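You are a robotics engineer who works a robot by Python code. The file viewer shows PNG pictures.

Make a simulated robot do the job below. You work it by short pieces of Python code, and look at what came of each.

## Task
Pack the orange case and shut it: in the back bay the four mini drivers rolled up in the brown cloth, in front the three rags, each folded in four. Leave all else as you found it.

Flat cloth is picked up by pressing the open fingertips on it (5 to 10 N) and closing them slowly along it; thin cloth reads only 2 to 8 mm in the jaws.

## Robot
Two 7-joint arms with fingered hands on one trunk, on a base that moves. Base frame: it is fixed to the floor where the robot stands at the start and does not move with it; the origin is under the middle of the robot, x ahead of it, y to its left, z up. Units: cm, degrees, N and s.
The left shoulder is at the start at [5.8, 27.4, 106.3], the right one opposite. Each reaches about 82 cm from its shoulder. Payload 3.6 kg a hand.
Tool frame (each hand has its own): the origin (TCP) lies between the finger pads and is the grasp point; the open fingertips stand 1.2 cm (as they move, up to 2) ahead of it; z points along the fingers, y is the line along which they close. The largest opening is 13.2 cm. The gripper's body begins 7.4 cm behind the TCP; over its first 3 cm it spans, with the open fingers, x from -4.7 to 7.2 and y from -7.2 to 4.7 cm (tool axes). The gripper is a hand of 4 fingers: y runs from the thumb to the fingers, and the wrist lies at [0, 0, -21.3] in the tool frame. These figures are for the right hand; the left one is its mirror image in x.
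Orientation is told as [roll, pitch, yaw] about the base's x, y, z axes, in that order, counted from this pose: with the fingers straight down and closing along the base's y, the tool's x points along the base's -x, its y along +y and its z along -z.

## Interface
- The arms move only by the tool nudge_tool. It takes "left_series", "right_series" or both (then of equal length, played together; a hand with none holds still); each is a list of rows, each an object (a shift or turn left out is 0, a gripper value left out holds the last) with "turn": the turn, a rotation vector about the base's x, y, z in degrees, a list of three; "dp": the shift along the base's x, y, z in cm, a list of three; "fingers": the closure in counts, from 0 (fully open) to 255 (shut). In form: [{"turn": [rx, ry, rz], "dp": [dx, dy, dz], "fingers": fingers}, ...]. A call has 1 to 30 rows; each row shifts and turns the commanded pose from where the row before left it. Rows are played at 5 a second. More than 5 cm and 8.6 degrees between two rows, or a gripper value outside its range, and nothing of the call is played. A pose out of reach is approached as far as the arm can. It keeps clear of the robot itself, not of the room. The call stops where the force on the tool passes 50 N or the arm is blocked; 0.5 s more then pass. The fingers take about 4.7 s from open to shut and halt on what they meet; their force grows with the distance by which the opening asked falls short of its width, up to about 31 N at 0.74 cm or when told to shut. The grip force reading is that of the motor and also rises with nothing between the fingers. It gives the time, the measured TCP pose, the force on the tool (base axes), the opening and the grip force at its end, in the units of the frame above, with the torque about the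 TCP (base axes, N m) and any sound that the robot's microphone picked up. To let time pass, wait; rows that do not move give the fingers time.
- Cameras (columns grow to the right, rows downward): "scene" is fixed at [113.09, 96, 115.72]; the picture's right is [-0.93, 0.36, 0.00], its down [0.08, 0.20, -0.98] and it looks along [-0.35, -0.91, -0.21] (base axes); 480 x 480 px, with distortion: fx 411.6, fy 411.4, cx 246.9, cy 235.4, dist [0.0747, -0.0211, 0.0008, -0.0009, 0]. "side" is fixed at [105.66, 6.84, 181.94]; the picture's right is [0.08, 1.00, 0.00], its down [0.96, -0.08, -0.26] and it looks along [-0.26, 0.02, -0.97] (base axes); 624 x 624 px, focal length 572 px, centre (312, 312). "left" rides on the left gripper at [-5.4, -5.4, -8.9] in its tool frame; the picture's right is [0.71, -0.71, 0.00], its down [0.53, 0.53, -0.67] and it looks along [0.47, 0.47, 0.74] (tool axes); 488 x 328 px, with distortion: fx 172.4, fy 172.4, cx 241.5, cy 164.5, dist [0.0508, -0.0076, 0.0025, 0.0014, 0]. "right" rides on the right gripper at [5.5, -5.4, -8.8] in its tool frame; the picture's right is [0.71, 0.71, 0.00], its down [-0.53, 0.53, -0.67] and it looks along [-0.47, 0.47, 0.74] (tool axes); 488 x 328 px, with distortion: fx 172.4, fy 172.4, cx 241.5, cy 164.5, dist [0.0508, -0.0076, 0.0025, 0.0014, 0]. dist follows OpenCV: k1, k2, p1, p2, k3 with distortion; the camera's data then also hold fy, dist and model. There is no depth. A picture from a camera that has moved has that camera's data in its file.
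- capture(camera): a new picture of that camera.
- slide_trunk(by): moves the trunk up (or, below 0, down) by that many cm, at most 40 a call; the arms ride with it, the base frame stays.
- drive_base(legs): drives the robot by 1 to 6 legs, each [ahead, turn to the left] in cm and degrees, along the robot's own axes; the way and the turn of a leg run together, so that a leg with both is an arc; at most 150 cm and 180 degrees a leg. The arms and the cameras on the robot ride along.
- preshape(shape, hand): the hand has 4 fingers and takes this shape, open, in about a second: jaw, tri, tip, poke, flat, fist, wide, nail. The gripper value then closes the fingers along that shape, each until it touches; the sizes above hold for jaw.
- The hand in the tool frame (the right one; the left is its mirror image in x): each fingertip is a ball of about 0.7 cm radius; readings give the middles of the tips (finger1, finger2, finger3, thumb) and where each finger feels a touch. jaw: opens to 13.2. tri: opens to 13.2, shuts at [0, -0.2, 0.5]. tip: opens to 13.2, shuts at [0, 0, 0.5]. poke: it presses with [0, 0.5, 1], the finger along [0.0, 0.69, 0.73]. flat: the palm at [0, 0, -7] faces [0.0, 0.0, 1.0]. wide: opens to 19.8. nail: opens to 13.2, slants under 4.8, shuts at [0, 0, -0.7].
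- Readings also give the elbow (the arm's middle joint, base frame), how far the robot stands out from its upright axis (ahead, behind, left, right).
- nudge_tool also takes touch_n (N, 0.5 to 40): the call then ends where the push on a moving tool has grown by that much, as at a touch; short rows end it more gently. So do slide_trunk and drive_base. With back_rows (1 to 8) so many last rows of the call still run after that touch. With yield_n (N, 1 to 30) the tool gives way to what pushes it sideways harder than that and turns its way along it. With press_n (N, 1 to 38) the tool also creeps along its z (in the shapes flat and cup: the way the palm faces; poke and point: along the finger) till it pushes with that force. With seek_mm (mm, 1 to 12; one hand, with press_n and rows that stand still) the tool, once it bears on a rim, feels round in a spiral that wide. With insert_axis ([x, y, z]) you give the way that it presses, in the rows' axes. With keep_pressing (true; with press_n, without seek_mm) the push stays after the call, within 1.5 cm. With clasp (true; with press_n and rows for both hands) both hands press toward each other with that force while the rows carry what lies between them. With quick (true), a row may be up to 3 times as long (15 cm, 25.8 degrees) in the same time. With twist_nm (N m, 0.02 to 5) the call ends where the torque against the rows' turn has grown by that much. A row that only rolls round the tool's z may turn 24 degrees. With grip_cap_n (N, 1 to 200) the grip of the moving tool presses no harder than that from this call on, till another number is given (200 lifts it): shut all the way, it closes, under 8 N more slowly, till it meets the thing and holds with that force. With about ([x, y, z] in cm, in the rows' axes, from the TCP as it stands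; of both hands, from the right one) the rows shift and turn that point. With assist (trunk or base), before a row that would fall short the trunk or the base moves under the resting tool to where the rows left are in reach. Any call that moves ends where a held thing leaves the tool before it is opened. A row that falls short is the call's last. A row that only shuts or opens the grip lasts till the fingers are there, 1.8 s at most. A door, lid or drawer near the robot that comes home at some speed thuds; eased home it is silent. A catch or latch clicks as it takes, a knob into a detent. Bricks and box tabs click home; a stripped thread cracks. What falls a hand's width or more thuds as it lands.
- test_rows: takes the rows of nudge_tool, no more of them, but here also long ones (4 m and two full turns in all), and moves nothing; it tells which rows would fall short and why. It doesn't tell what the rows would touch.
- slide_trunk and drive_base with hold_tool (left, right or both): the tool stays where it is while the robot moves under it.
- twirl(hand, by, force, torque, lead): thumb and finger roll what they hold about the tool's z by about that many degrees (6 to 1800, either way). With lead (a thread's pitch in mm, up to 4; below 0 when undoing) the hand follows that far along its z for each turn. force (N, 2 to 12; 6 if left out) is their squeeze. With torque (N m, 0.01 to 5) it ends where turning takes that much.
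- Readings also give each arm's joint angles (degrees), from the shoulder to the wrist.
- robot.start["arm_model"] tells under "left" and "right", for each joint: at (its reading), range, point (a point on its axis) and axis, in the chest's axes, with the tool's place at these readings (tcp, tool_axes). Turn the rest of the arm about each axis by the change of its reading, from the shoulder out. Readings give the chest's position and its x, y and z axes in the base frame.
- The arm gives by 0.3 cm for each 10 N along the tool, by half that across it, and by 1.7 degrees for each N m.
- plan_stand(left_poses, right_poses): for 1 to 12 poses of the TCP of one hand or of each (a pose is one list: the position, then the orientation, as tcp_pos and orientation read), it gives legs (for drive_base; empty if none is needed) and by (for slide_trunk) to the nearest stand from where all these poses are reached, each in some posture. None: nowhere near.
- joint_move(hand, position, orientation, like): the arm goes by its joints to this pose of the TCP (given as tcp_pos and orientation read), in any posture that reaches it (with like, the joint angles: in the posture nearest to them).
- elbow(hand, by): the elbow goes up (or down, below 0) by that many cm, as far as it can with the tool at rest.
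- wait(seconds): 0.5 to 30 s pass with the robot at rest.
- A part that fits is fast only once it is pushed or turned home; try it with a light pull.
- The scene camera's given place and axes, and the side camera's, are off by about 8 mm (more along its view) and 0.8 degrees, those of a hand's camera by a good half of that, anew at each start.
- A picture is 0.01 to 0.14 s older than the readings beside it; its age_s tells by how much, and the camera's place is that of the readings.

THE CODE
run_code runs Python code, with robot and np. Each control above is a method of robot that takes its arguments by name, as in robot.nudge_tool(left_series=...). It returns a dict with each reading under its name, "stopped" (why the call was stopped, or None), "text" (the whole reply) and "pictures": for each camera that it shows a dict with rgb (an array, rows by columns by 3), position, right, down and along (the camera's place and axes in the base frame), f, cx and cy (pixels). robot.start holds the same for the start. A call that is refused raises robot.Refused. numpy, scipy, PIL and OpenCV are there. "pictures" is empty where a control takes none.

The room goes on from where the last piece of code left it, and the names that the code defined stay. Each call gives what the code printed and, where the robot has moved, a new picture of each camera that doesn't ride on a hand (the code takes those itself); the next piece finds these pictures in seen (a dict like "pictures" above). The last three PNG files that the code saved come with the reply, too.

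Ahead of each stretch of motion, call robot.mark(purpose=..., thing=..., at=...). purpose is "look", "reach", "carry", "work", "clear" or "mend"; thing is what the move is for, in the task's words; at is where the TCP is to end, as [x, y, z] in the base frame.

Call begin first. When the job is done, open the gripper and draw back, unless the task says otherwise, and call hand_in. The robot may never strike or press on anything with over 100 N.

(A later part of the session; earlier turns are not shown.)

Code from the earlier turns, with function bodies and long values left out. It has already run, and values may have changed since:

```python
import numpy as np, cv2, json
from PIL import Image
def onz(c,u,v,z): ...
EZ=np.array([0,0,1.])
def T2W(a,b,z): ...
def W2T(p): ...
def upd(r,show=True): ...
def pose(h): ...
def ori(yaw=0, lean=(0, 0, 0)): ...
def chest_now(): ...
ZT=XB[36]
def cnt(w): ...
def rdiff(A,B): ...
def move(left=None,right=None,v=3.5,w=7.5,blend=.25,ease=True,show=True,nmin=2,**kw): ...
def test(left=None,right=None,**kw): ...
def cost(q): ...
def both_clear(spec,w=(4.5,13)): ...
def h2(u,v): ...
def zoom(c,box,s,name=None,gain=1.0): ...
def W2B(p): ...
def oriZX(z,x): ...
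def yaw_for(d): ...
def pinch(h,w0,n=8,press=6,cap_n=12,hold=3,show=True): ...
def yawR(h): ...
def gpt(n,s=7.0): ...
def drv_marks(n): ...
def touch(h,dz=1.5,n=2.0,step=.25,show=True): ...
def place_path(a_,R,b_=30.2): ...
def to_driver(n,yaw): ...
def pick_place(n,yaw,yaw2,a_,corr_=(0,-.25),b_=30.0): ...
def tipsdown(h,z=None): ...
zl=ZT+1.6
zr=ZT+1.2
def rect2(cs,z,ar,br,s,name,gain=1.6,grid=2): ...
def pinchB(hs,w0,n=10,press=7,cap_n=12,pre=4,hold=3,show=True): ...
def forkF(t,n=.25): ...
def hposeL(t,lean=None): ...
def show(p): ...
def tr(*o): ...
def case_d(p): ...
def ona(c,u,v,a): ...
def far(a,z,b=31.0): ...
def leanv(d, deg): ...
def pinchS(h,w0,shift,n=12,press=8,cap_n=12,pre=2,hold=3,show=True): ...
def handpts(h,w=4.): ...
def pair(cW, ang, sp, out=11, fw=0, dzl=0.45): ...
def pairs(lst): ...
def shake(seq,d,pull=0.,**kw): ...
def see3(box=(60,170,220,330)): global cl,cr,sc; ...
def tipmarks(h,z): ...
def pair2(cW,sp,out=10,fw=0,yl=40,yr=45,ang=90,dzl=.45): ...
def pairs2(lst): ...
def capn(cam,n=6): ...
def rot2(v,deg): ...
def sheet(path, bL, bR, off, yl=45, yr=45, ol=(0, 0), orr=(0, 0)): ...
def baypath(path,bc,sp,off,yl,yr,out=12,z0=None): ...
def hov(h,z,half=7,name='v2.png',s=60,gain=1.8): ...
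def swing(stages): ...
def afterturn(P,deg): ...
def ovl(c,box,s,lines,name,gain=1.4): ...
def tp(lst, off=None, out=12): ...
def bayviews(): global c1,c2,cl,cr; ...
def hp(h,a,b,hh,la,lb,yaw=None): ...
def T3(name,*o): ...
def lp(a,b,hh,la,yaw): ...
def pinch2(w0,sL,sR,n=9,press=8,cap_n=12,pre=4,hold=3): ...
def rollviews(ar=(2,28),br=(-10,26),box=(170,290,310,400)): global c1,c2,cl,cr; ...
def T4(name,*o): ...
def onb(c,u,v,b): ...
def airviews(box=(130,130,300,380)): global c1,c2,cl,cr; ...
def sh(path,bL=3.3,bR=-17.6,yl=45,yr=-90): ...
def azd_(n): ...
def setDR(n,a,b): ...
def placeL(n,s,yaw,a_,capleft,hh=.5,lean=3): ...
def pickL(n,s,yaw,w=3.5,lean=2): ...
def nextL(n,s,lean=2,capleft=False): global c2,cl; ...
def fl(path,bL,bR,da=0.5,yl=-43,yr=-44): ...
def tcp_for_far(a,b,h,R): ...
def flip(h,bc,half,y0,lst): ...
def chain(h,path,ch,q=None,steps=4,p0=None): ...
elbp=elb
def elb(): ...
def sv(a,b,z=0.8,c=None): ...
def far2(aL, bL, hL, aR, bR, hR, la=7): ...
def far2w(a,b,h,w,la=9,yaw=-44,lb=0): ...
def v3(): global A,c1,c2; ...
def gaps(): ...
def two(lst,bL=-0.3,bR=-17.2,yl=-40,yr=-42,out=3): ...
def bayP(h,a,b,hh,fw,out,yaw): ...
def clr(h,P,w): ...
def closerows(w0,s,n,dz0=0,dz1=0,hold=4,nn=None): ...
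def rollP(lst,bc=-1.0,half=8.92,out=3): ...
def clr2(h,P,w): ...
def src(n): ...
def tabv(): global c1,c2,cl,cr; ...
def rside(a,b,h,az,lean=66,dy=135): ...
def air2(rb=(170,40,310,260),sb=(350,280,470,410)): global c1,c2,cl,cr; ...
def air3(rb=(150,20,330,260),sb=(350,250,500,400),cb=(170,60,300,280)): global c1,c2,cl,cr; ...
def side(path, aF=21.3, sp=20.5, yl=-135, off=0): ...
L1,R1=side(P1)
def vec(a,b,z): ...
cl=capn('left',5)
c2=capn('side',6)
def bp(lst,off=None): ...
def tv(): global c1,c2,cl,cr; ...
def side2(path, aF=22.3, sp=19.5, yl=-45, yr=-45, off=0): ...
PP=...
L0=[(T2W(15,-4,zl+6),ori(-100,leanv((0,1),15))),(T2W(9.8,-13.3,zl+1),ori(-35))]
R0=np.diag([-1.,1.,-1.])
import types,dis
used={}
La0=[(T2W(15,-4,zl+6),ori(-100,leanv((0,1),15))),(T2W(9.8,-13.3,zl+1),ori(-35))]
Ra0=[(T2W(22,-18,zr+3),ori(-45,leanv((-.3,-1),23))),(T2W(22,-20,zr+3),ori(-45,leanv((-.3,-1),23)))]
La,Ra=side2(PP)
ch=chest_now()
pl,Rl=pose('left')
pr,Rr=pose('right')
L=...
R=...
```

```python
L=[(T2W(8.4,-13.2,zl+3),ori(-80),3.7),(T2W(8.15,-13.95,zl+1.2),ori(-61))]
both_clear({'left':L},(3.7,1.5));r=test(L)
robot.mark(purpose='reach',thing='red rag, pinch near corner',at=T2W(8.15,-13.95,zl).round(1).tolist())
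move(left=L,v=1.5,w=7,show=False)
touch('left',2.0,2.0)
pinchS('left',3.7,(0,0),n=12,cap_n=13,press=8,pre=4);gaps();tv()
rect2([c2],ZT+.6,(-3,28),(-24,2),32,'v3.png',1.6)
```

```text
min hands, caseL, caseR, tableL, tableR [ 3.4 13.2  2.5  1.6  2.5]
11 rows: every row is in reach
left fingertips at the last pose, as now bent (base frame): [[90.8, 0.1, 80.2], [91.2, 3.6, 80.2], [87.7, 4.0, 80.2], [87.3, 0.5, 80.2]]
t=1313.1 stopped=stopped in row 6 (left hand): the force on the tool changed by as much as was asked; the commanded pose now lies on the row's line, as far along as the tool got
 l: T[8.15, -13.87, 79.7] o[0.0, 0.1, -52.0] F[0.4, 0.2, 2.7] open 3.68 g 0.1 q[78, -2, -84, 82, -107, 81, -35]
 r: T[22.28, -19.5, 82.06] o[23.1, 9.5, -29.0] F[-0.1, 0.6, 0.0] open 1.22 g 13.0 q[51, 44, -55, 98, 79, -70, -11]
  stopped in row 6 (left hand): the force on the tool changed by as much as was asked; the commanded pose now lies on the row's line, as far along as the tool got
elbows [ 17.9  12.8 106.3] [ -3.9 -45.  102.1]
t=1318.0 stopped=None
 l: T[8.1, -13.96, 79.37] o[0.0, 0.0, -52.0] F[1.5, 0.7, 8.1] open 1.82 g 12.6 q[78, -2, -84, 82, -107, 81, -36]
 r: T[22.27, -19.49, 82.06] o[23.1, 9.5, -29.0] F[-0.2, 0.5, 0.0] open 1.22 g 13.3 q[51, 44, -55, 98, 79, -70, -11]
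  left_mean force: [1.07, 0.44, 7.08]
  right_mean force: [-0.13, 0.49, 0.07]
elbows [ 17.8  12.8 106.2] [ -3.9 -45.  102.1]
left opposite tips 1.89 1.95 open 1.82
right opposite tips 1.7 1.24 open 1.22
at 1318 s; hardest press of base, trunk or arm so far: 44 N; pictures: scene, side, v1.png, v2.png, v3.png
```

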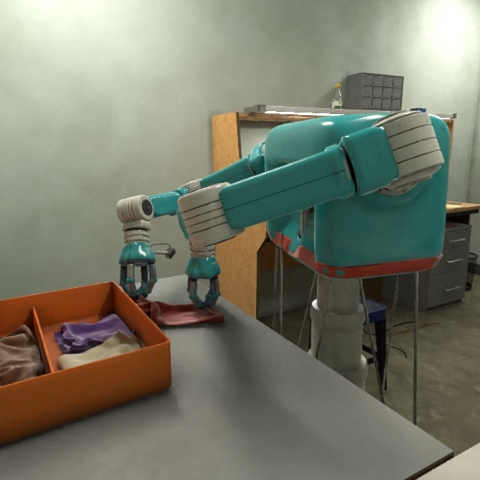

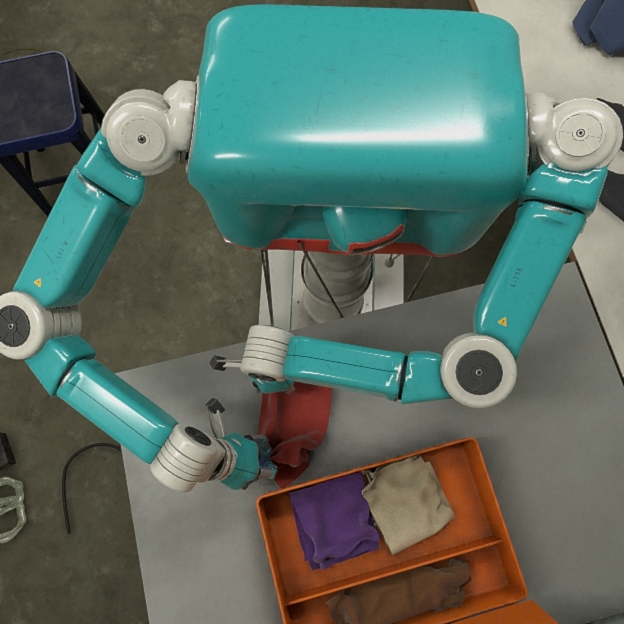

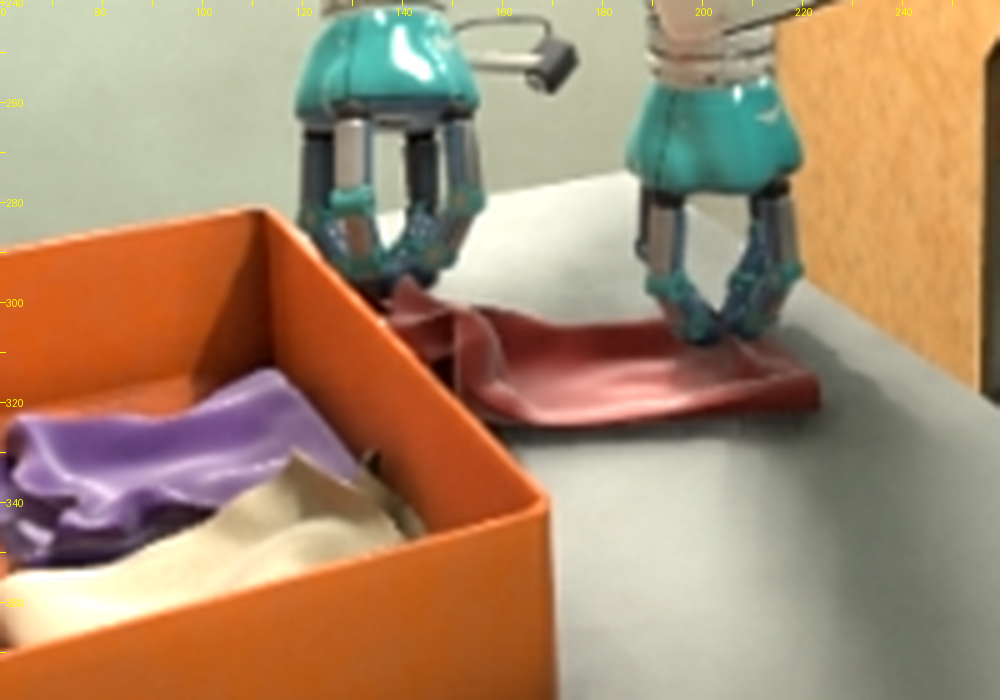

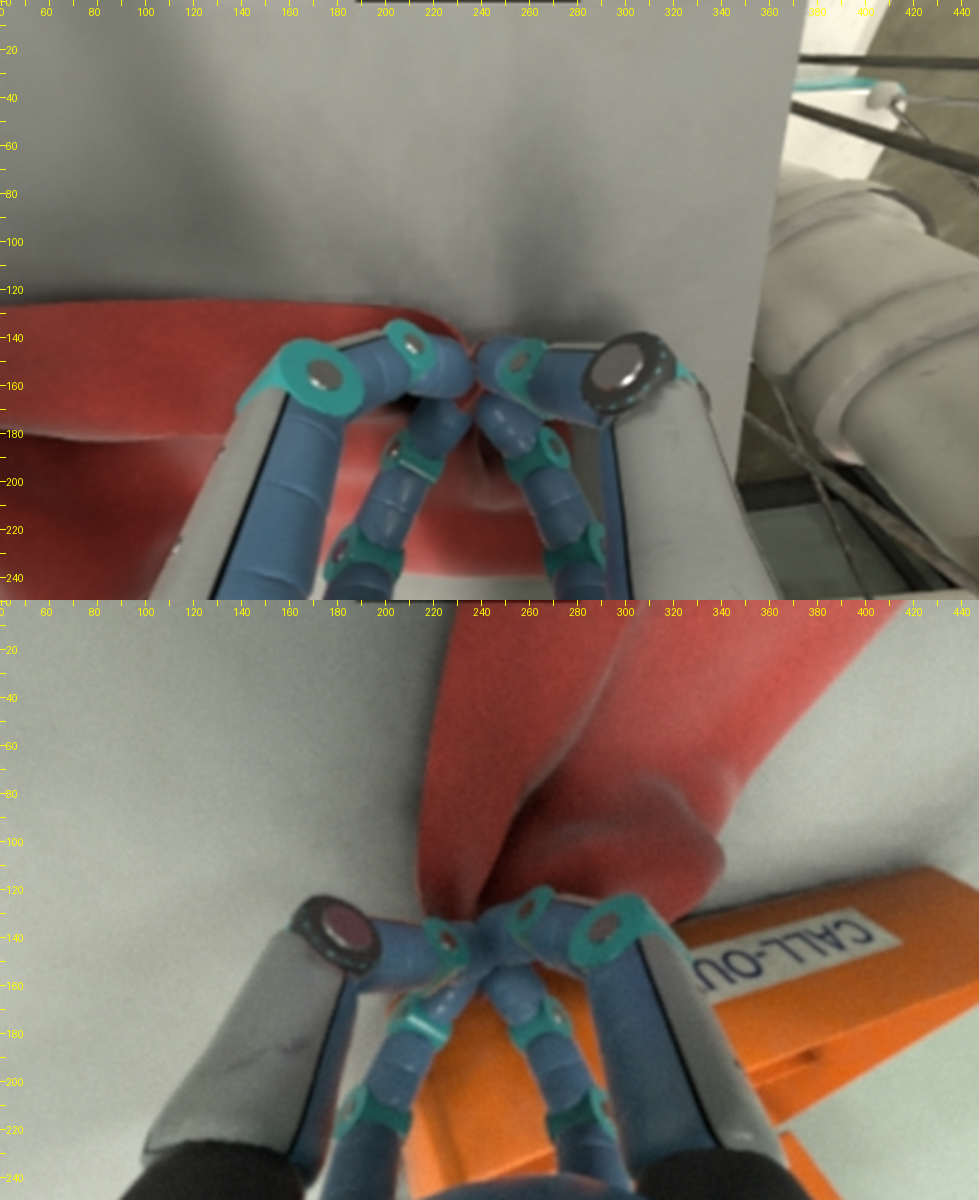

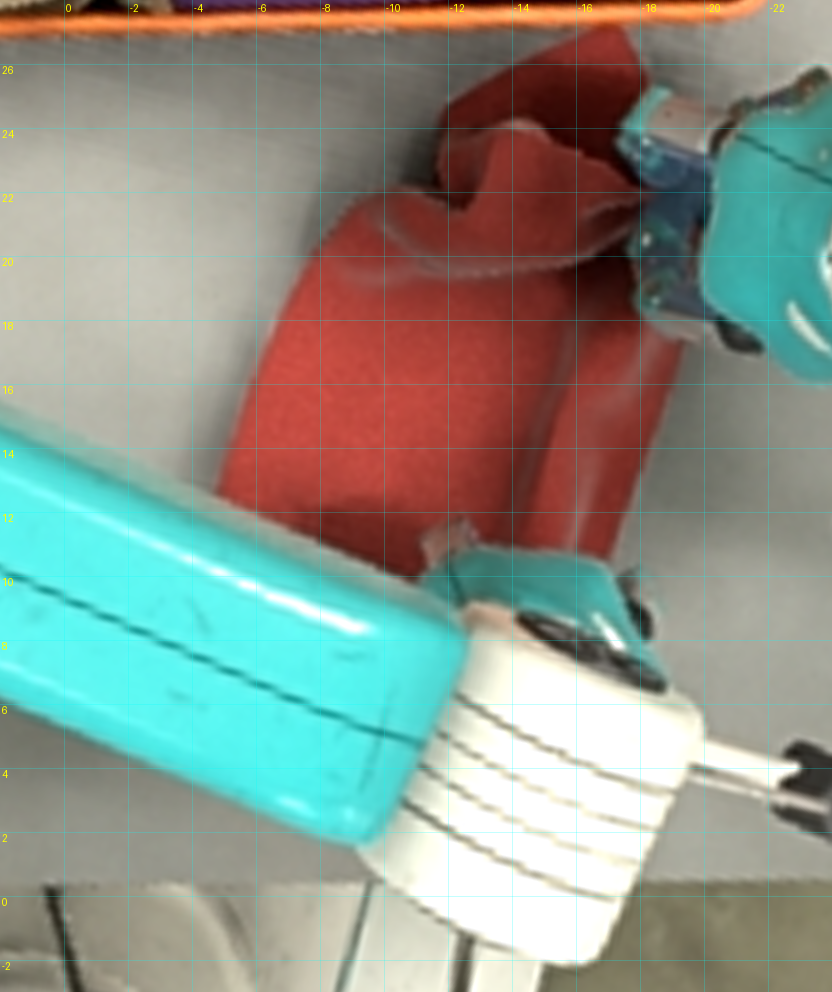

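```python
La,Ra=side2([(-16,4,60,(1,4),(-4,-22)),(-14,14,90,(6,14),(-2,-20)),(-15.5,25,90,(10,20),(-2,-20))],aF=21.2,sp=16.8)
La[0]=(T2W(6.3,-14.6,zl+3.5),ori(-54,leanv((0,1),5)));Ra[0]=(T2W(22,-17.8,zr+5),Ra[0][1])
both_clear({'left':La,'right':Ra},(1.5,1.5));r=test(La,Ra)
robot.mark(purpose='work',thing='red rag, spread between both hands',at=La[-1][0].round(1).tolist())
move(La,Ra,v=1.8,w=5);gaps()
c1=capn('scene',8);c2=capn('side',8);cr=capn('right',5);cl=capn('left',5)
zoom(c1,(110,170,280,350),6,'v1.png',1.8);zoom(c2,(190,290,370,490),5,'v3.png',1.7)
A=zoom(cl,(40,0,448,328),2.2,None,1.5);B=zoom(cr,(40,0,448,328),2.2,None,1.4);M=Image.new('RGB',(A.width,A.height*2));M.paste(A,(0,0));M.paste(B,(0,A.height));M.save('v2.png')
```

```text
min hands, caseL, caseR, tableL, tableR [ 2.5 15.4  2.3  1.   2.9]
10 rows: every row is in reach
left fingertips at the last pose, as now bent (base frame): [[86.5, -0.6, 104.1], [86.4, 0.6, 103.6], [85.1, 0.4, 103.9], [85.2, -0.9, 104.4]]
right fingertips at the last pose, as now bent (base frame): [[101.8, 3.0, 104.0], [103.0, 3.4, 104.0], [103.1, 2.1, 103.6], [102.2, 2.3, 104.0]]
t=1322.1 stopped=None
 l: T[4.51, -15.46, 104.23] o[-21.1, -6.5, -34.4] F[1.3, 0.3, 1.5] open 1.82 g 13.1 q[89, 8, -55, 103, -94, 87, -10]
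 r: T[21.21, -15.52, 104.02] o[15.9, 12.7, -34.1] F[-0.6, 0.4, -0.1] open 1.2 g 12.8 q[75, 43, -45, 102, 97, -95, 12]
elbows [ 21.5  15.5 114.7] [  2.8 -42.9 113.2]
left opposite tips 1.82 1.95 open 1.82
right opposite tips 1.7 1.24 open 1.2
at 1323 s; hardest press of base, trunk or arm so far: 44 N; pictures: scene, side, v1.png, v3.png, v2.png
```

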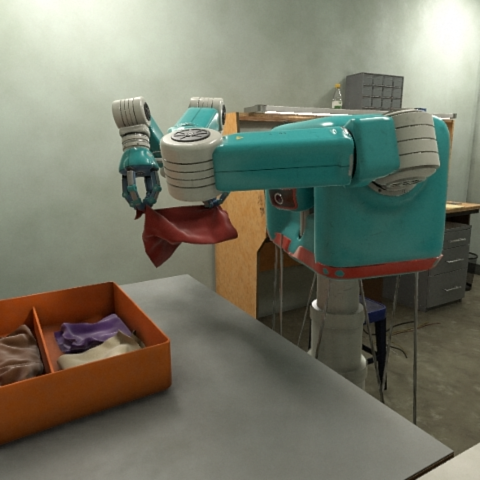

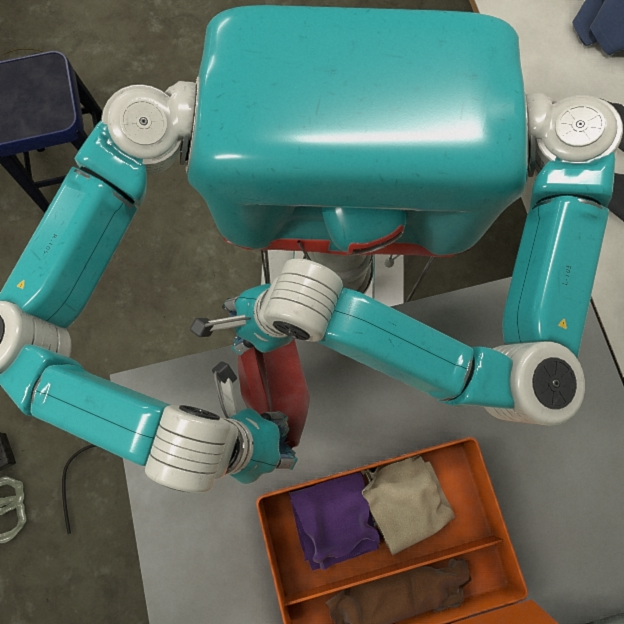

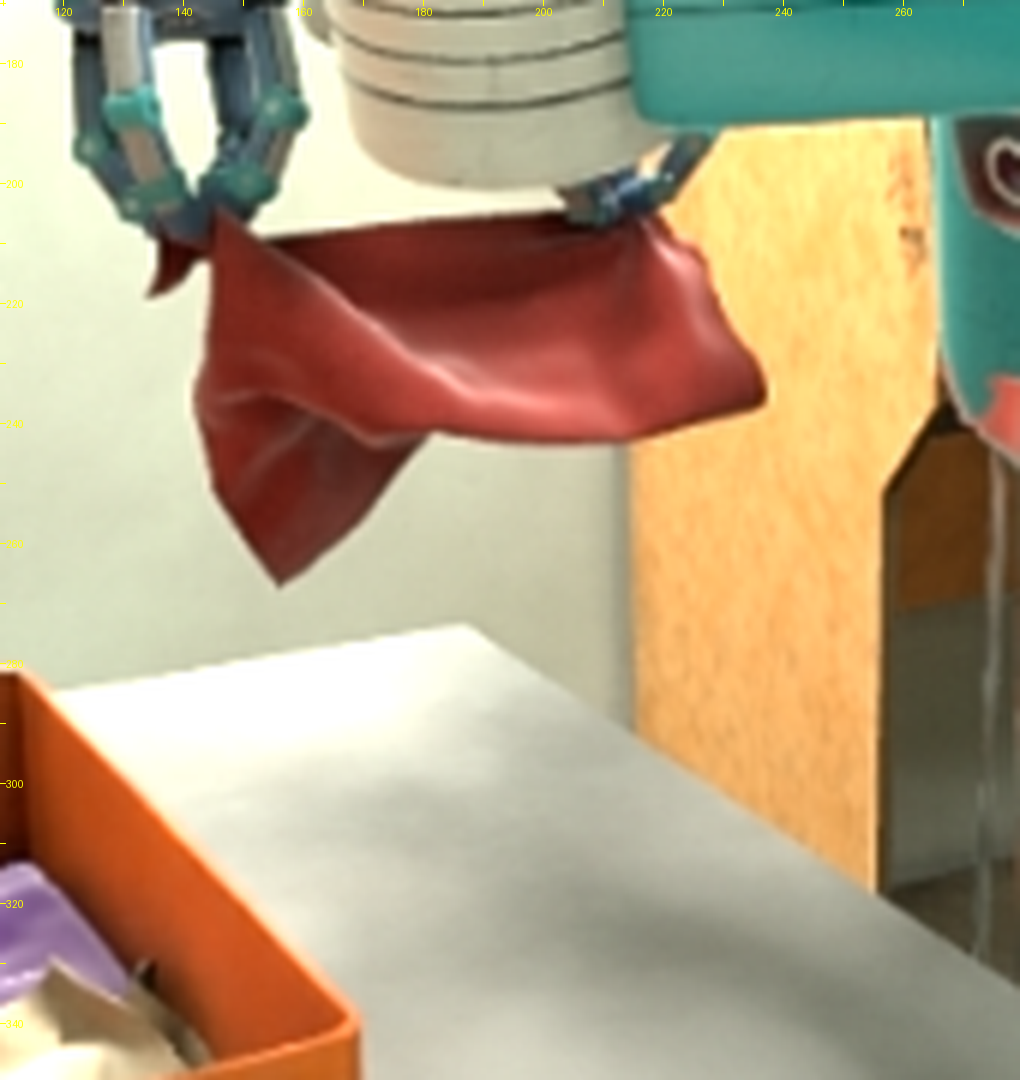

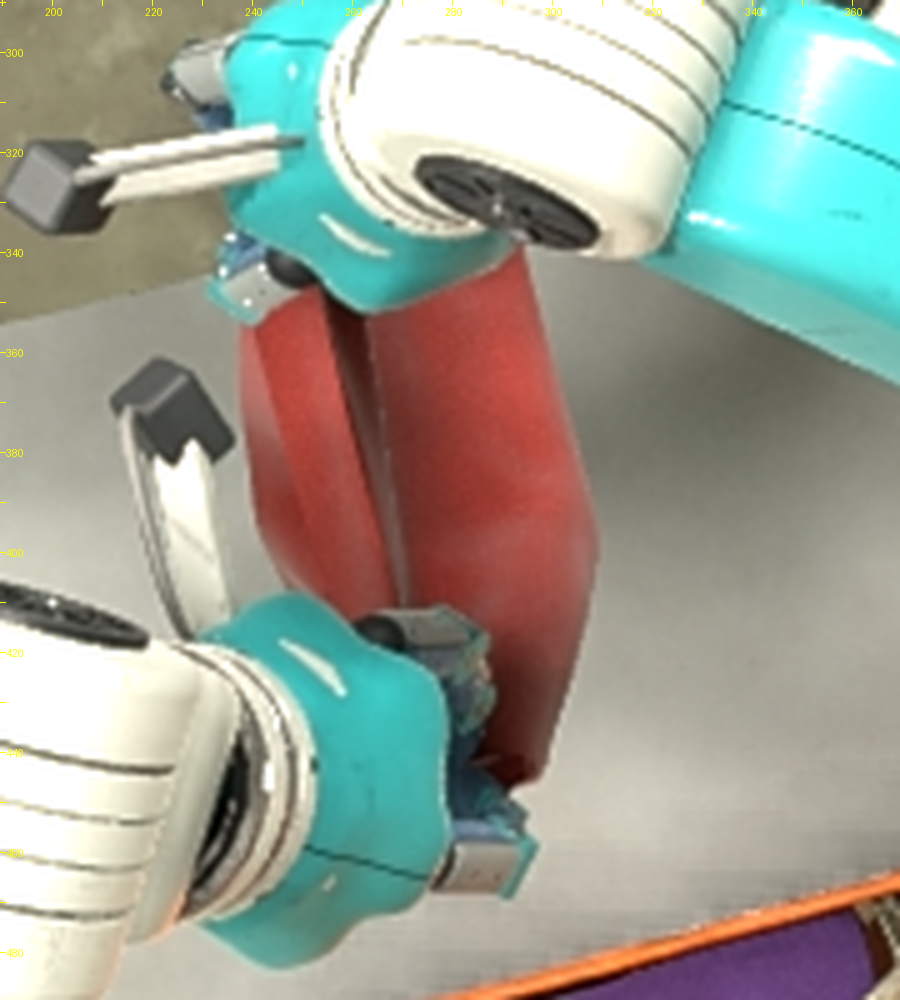

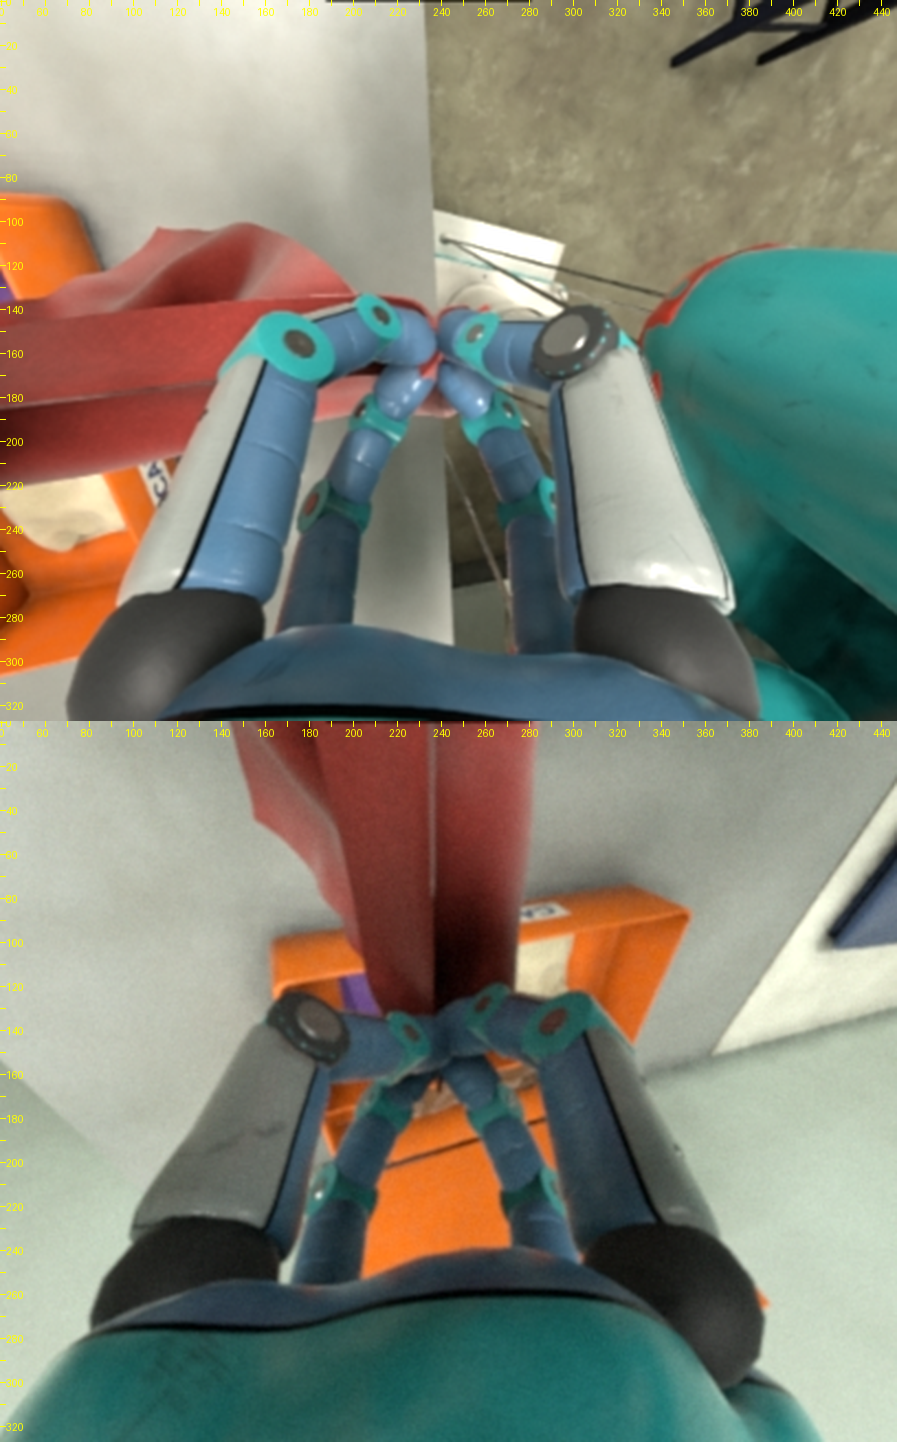

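```python
La,Ra=side2([(-9,18,90,(10,18),(-2,-20)),(-7,11,90,(9,14),(-4,-20)),(-11.5,6,130,(5,8),(-6,-20)),(-15.3,2.6,160,(1,2),(-6,-22)),(-16.5,.7,180,(0,.1),(-6,-22))],aF=21.4,sp=16.6)
for i,z in ((3,1.2),(4,2.3)): Ra[i]=(Ra[i][0]+EZ*z,Ra[i][1])
both_clear({'left':La,'right':Ra},(3.7,1.5));r=test(La,Ra)
robot.mark(purpose='mend',thing='red rag, lay it down to free the bottom corner',at=La[-1][0].round(1).tolist())
move(La,Ra,v=1.8,w=5);gaps()
n=8
rl=[{'dp':vec(0,0,-.06),'fingers':cnt(1.0+2.8*(k+1)/n)} for k in range(n)]+[{'dp':[0,0,0]}]*2+[{'dp':vec(0,-.3,.6)}]*2
upd(robot.nudge_tool(left_series=rl));tv()
rect2([c2],ZT+.6,(-3,28),(-24,2),32,'v3.png',1.6);zoom(cl,(120,60,360,260),4.5,'v1.png',1.3)
```

```text
min hands, caseL, caseR, tableL, tableR [ 1.3 18.4  2.9  1.1  2.6]
11 rows: left hand would fall short: row 11 (row 11: the arm would meet the robot's body; short by 0.8 cm and 1.0 degrees; the last pose is in reach with the trunk moved by -30.0 cm; with assist the robot looks for a place from which the rows are in reach)
left fingertips at the last pose, as now bent (base frame): [[87.0, -1.6, 80.0], [86.9, -0.2, 79.9], [85.6, -0.5, 79.9], [85.7, -1.8, 79.9]]
right fingertips at the last pose, as now bent (base frame): [[102.1, 2.1, 82.0], [103.4, 2.4, 82.2], [103.5, 1.2, 81.7], [102.6, 1.4, 82.0]]
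t=1326.8 stopped=None
 l: T[4.76, -15.89, 80.97] o[-1.0, -0.4, -36.0] F[1.6, 0.3, 2.1] open 1.82 g 13.1 q[78, -7, -81, 81, -109, 84, -17]
 r: T[21.39, -16.36, 82.26] o[20.0, 10.8, -33.9] F[-1.0, 0.3, 0.0] open 1.2 g 13.1 q[54, 42, -59, 101, 76, -71, 1]
  left hand out of reach, approached as far as the arm can: row 19 (row 19: the arm would meet the robot's body; short by 0.6 cm and 1.0 degrees)
elbows [ 16.1  11.  105.7] [ -2.2 -43.9 102.6]
left opposite tips 1.82 1.95 open 1.82
right opposite tips 1.7 1.24 open 1.2
t=1329.5 stopped=None
 l: T[4.68, -15.91, 80.85] o[-1.1, -0.4, -36.0] F[0.5, 0.2, 1.9] open 3.86 g 0.1 q[78, -7, -81, 81, -109, 84, -17]
 r: T[21.38, -16.31, 82.24] o[20.0, 10.7, -33.9] F[-0.3, 0.4, 0.1] open 1.2 g 13.0 q[54, 42, -59, 101, 76, -71, 1]
  left hand out of reach, approached as far as the arm can: row 11 (row 11: the arm would meet the robot's body; short by 0.7 cm and 0.0 degrees)
elbows [ 16.   11.  105.6] [ -2.1 -43.8 102.6]
at 1330 s; hardest press of base, trunk or arm so far: 44 N; pictures: scene, side, v2.png, v3.png, v1.png
```

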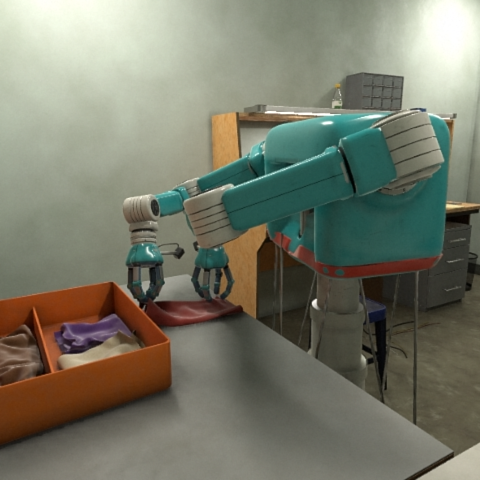

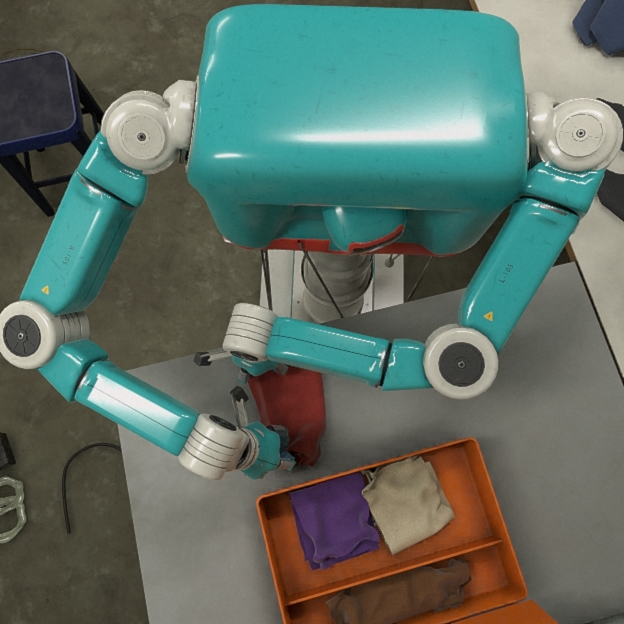

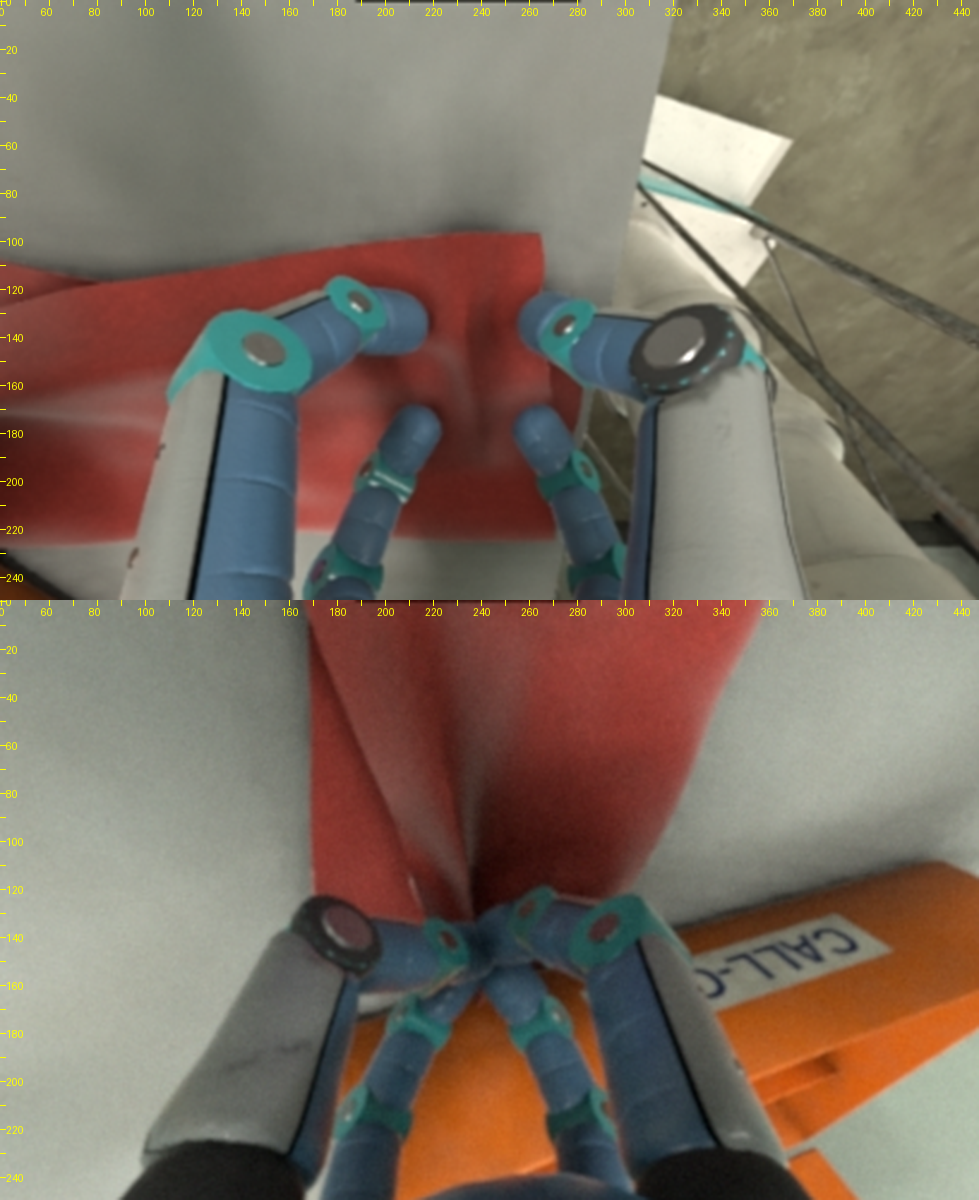

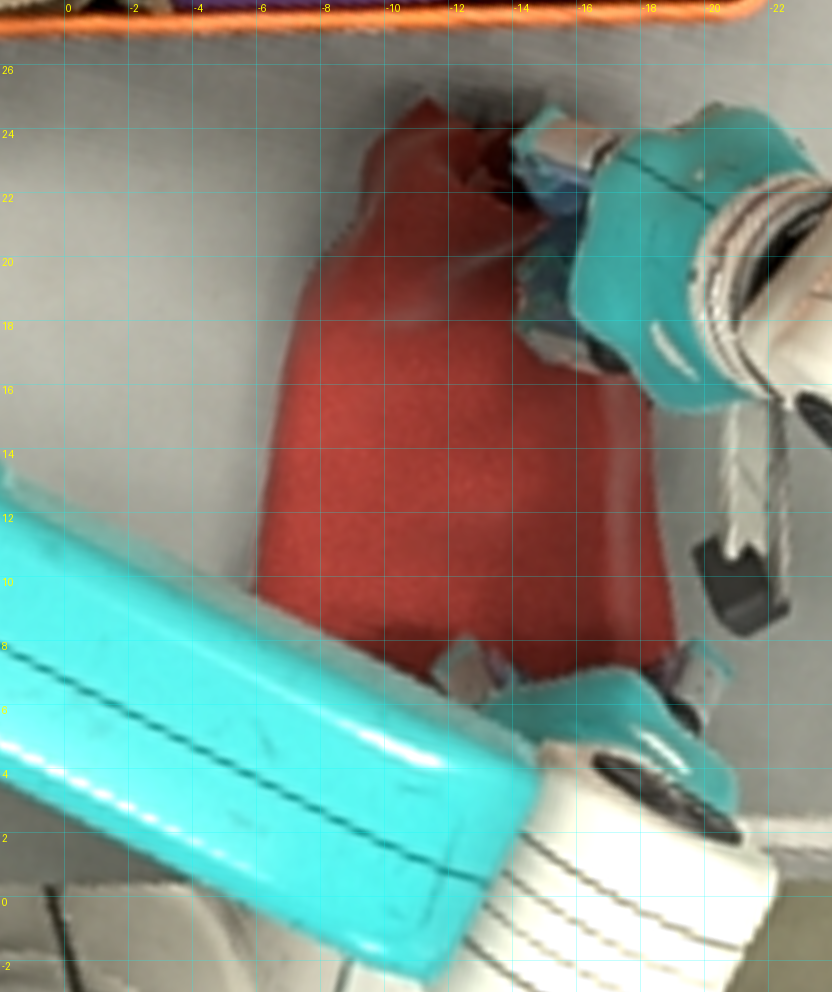

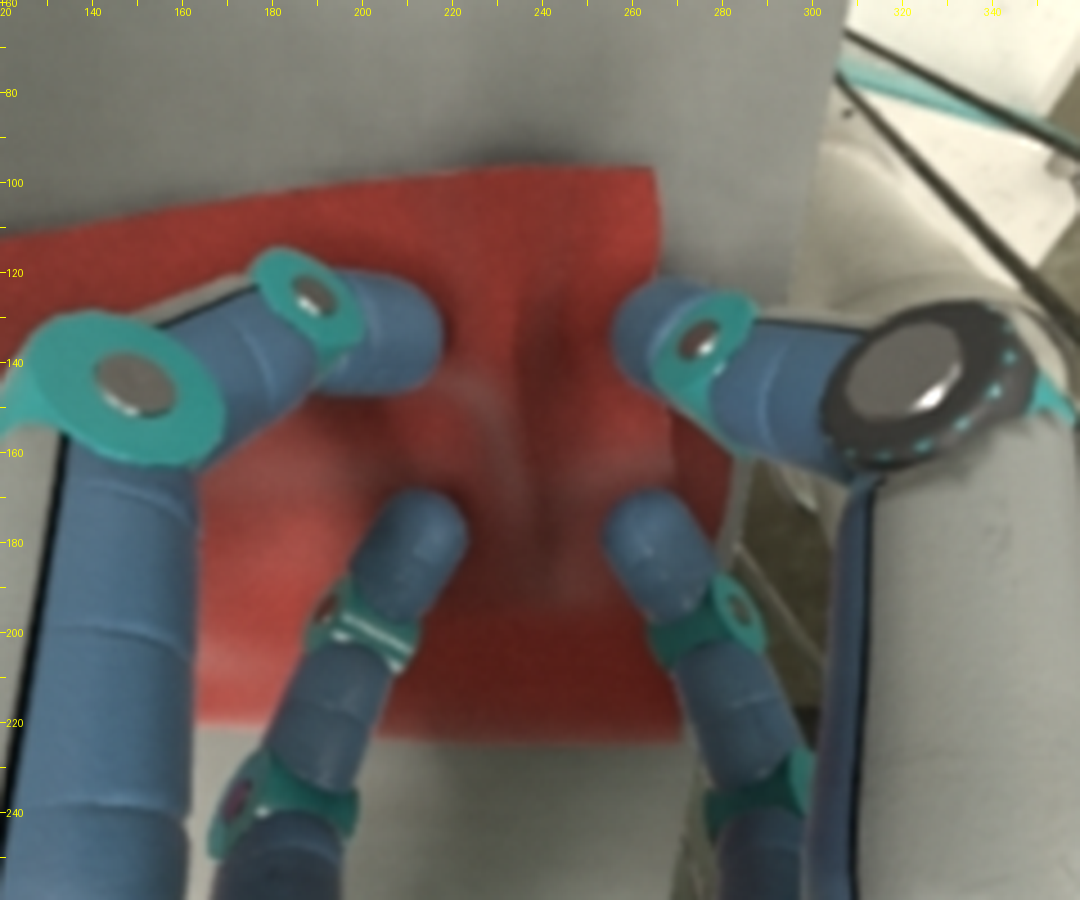

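```python
rect2([cl],ZT+.5,(-1,14),(-22,-6),50,'v2.png',1.3)
robot.mark(purpose='mend',thing='red rag, slide it within reach',at=T2W(5.7,-10.8,zl).round(1).tolist())
move(left=[(T2W(5.0,-15.2,zl+.9),ori(-45))],v=1.0,show=False)
touch('left',1.5,2.0)
pl,Rl=pose('left');pr,Rr=pose('right')
L=[(pl+np.array(vec(.8,4.4,-.08)),Rl)];R=[(pr+np.array(vec(.5,3.6,0)),Rr)]
r=test(L,R)
if 'every row' in r['text']:
    move(L,R,v=.8)
    move(left=[(T2W(5.8,-11.3,zl+1.2),Rl),(T2W(5.8,-12.6,zl+2.2),Rl)],v=1.2)
    tv();rect2([c2],ZT+.6,(-3,28),(-24,2),32,'v3.png',1.6);rect2([cl],ZT+.5,(-1,14),(-20,-4),50,'v1.png',1.3)
```

```text
t=1331.8 stopped=stopped in row 5 (left hand): the force on the tool changed by as much as was asked; the commanded pose now lies on the row's line, as far along as the tool got
 l: T[4.99, -15.23, 79.65] o[-0.1, -0.1, -36.0] F[1.1, 0.2, 3.2] open 3.91 g 0.1 q[77, -7, -83, 80, -110, 84, -17]
 r: T[21.37, -16.31, 82.23] o[20.0, 10.7, -33.9] F[-0.3, 0.5, 0.1] open 1.2 g 12.9 q[54, 42, -59, 101, 76, -71, 1]
  stopped in row 5 (left hand): the force on the tool changed by as much as was asked; the commanded pose now lies on the row's line, as far along as the tool got
elbows [ 16.   11.3 105.2] [ -2.1 -43.8 102.6]
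3 rows: every row is in reach
left fingertips at the last pose, as now bent (base frame): [[88.6, 3.2, 79.1], [88.0, 6.8, 79.1], [84.4, 6.3, 79.1], [85.0, 2.7, 79.1]]
right fingertips at the last pose, as now bent (base frame): [[102.0, 5.9, 82.1], [103.2, 6.3, 82.3], [103.4, 5.0, 81.8], [102.5, 5.2, 82.1]]
t=1333.8 stopped=None
 l: T[5.81, -10.85, 79.63] o[-0.1, -0.1, -36.0] F[1.1, -0.3, 3.9] open 3.86 g 0.0 q[75, 1, -84, 92, -111, 84, -13]
 r: T[21.88, -12.7, 82.25] o[20.0, 10.7, -33.9] F[-0.2, 0.4, 0.0] open 1.2 g 12.8 q[56, 37, -61, 100, 73, -72, 6]
elbows [ 18.7  14.8 105. ] [ -0.3 -41.6 102. ]
t=1335.1 stopped=None
 l: T[5.8, -12.55, 81.64] o[-0.1, 0.0, -36.0] F[0.7, 0.1, 1.8] open 3.86 g 0.0 q[78, -1, -82, 90, -108, 86, -14]
 r: T[21.89, -12.71, 82.26] o[20.0, 10.7, -33.9] F[-0.2, 0.4, -0.1] open 1.2 g 13.0 q[56, 37, -61, 100, 73, -72, 6]
elbows [ 18.3  13.5 106.2] [ -0.3 -41.6 102. ]
at 1335 s; hardest press of base, trunk or arm so far: 44 N; pictures: scene, side, v2.png, v3.png, v1.png
```

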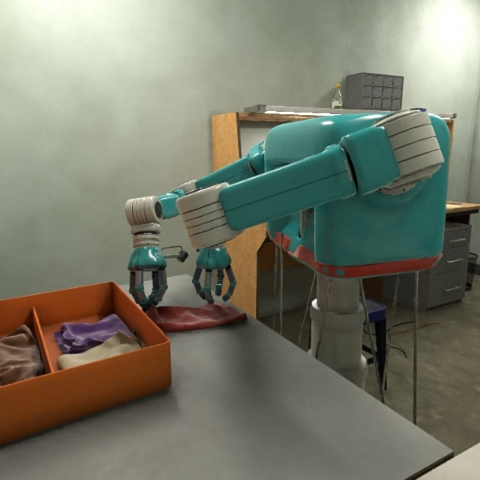

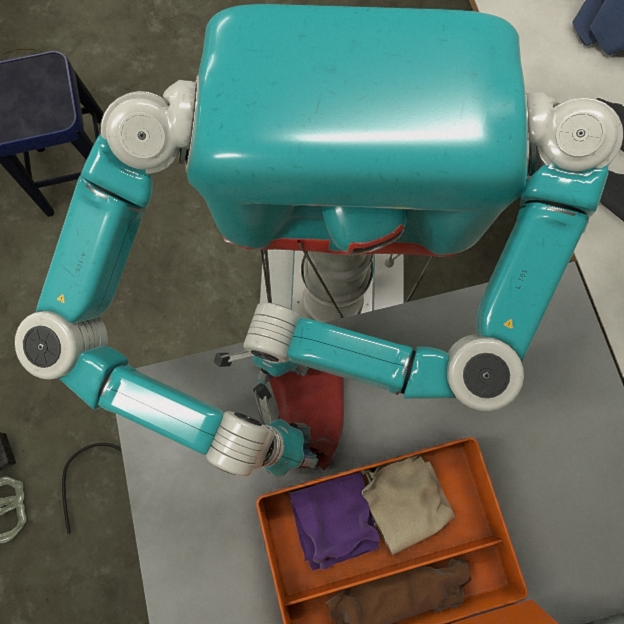

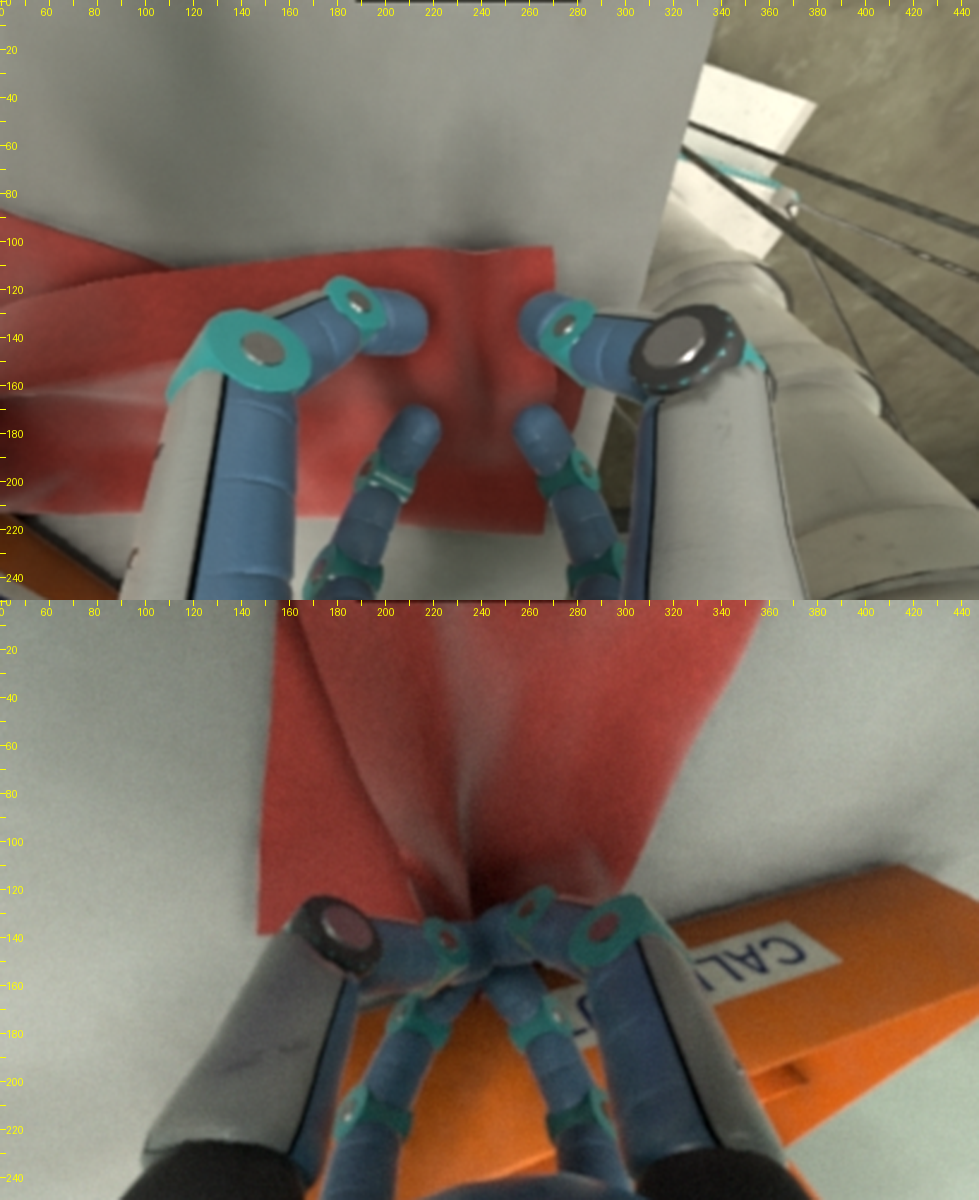

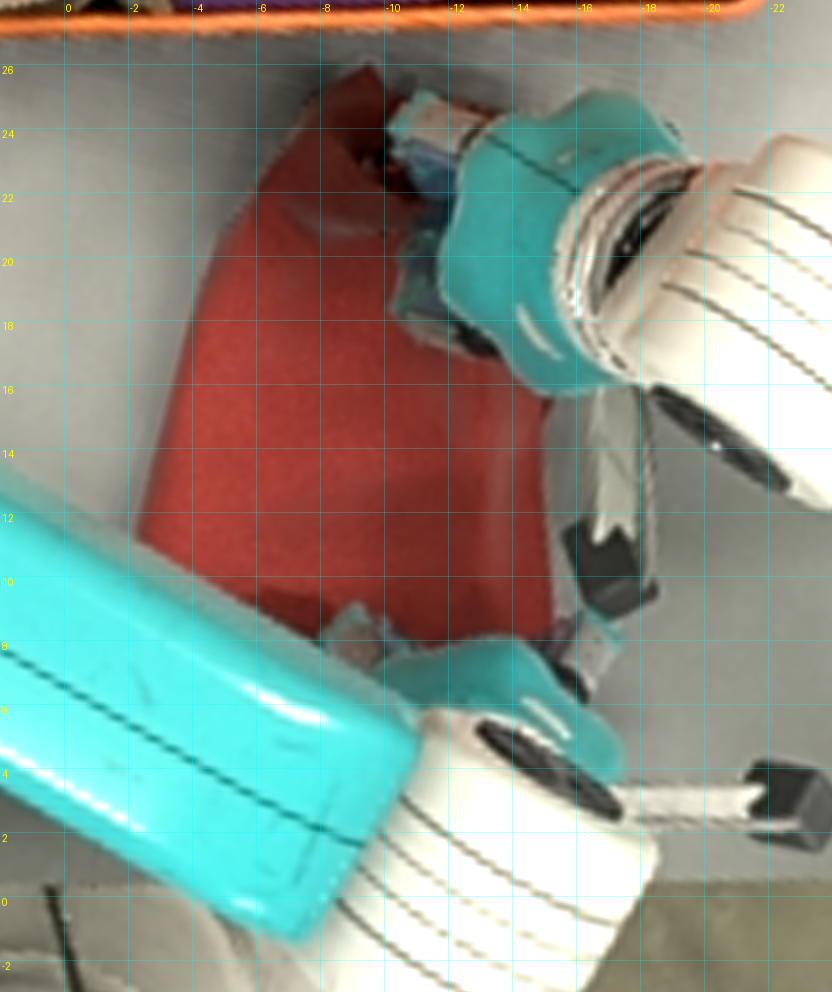

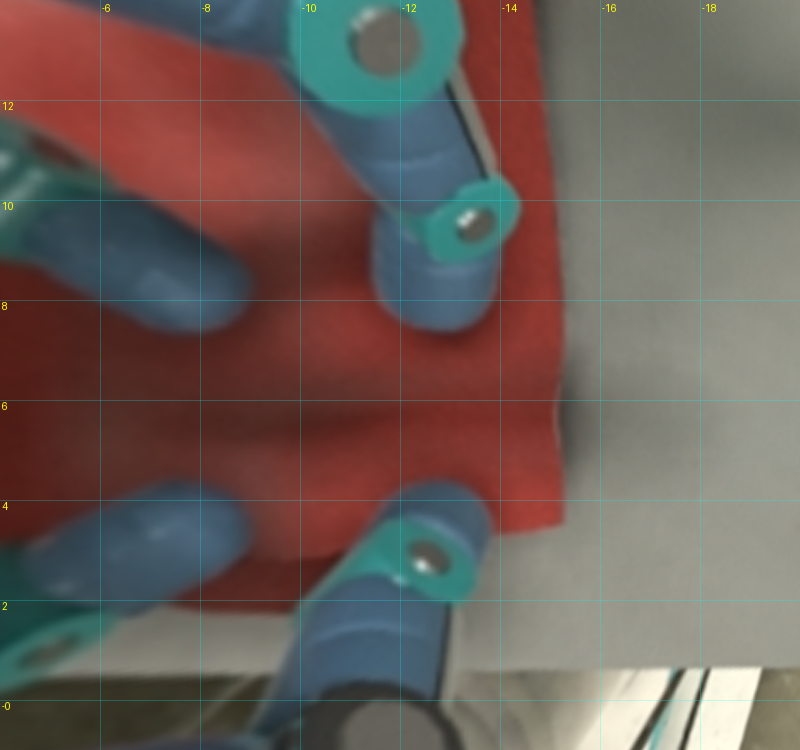

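```python
for nm,c,uv in [('R corner',cr,(147,139)),('R edge',cr,(151,70)),('R edge top',cr,(155,2)),('L cross',cl,(113,111)),('L edge',cl,(42,88)),('L top corner',cl,(269,102)),('L bot near',cl,(283,160)),('L crease near',cl,(266,221)),('L crease',cl,(170,213))]:
    print(nm,W2T(onz(c,*uv,ZT+.25)).round(1))
rect2([cr],ZT+.3,(10,28),(-22,-2),45,'v1.png',1.3);zoom(cl,(220,90,330,240),7,'v2.png',1.5)
```

```text
R corner [ 22.2 -18.4  78.1]
R edge [ 17.7 -16.6  78.1]
R edge top [ 15.  -15.4  78.1]
L cross [ 14.8 -14.5  78.1]
L edge [ 18.5 -16.1  78.1]
L top corner [  3.5 -15.2  78.1]
L bot near [ 1.7 -9.8 78.1]
L crease near [ 2.4  0.8 78.1]
L crease [14.5 -1.3 78.1]
at 1335 s; hardest press of base, trunk or arm so far: 44 N; pictures: v1.png, v2.png
```

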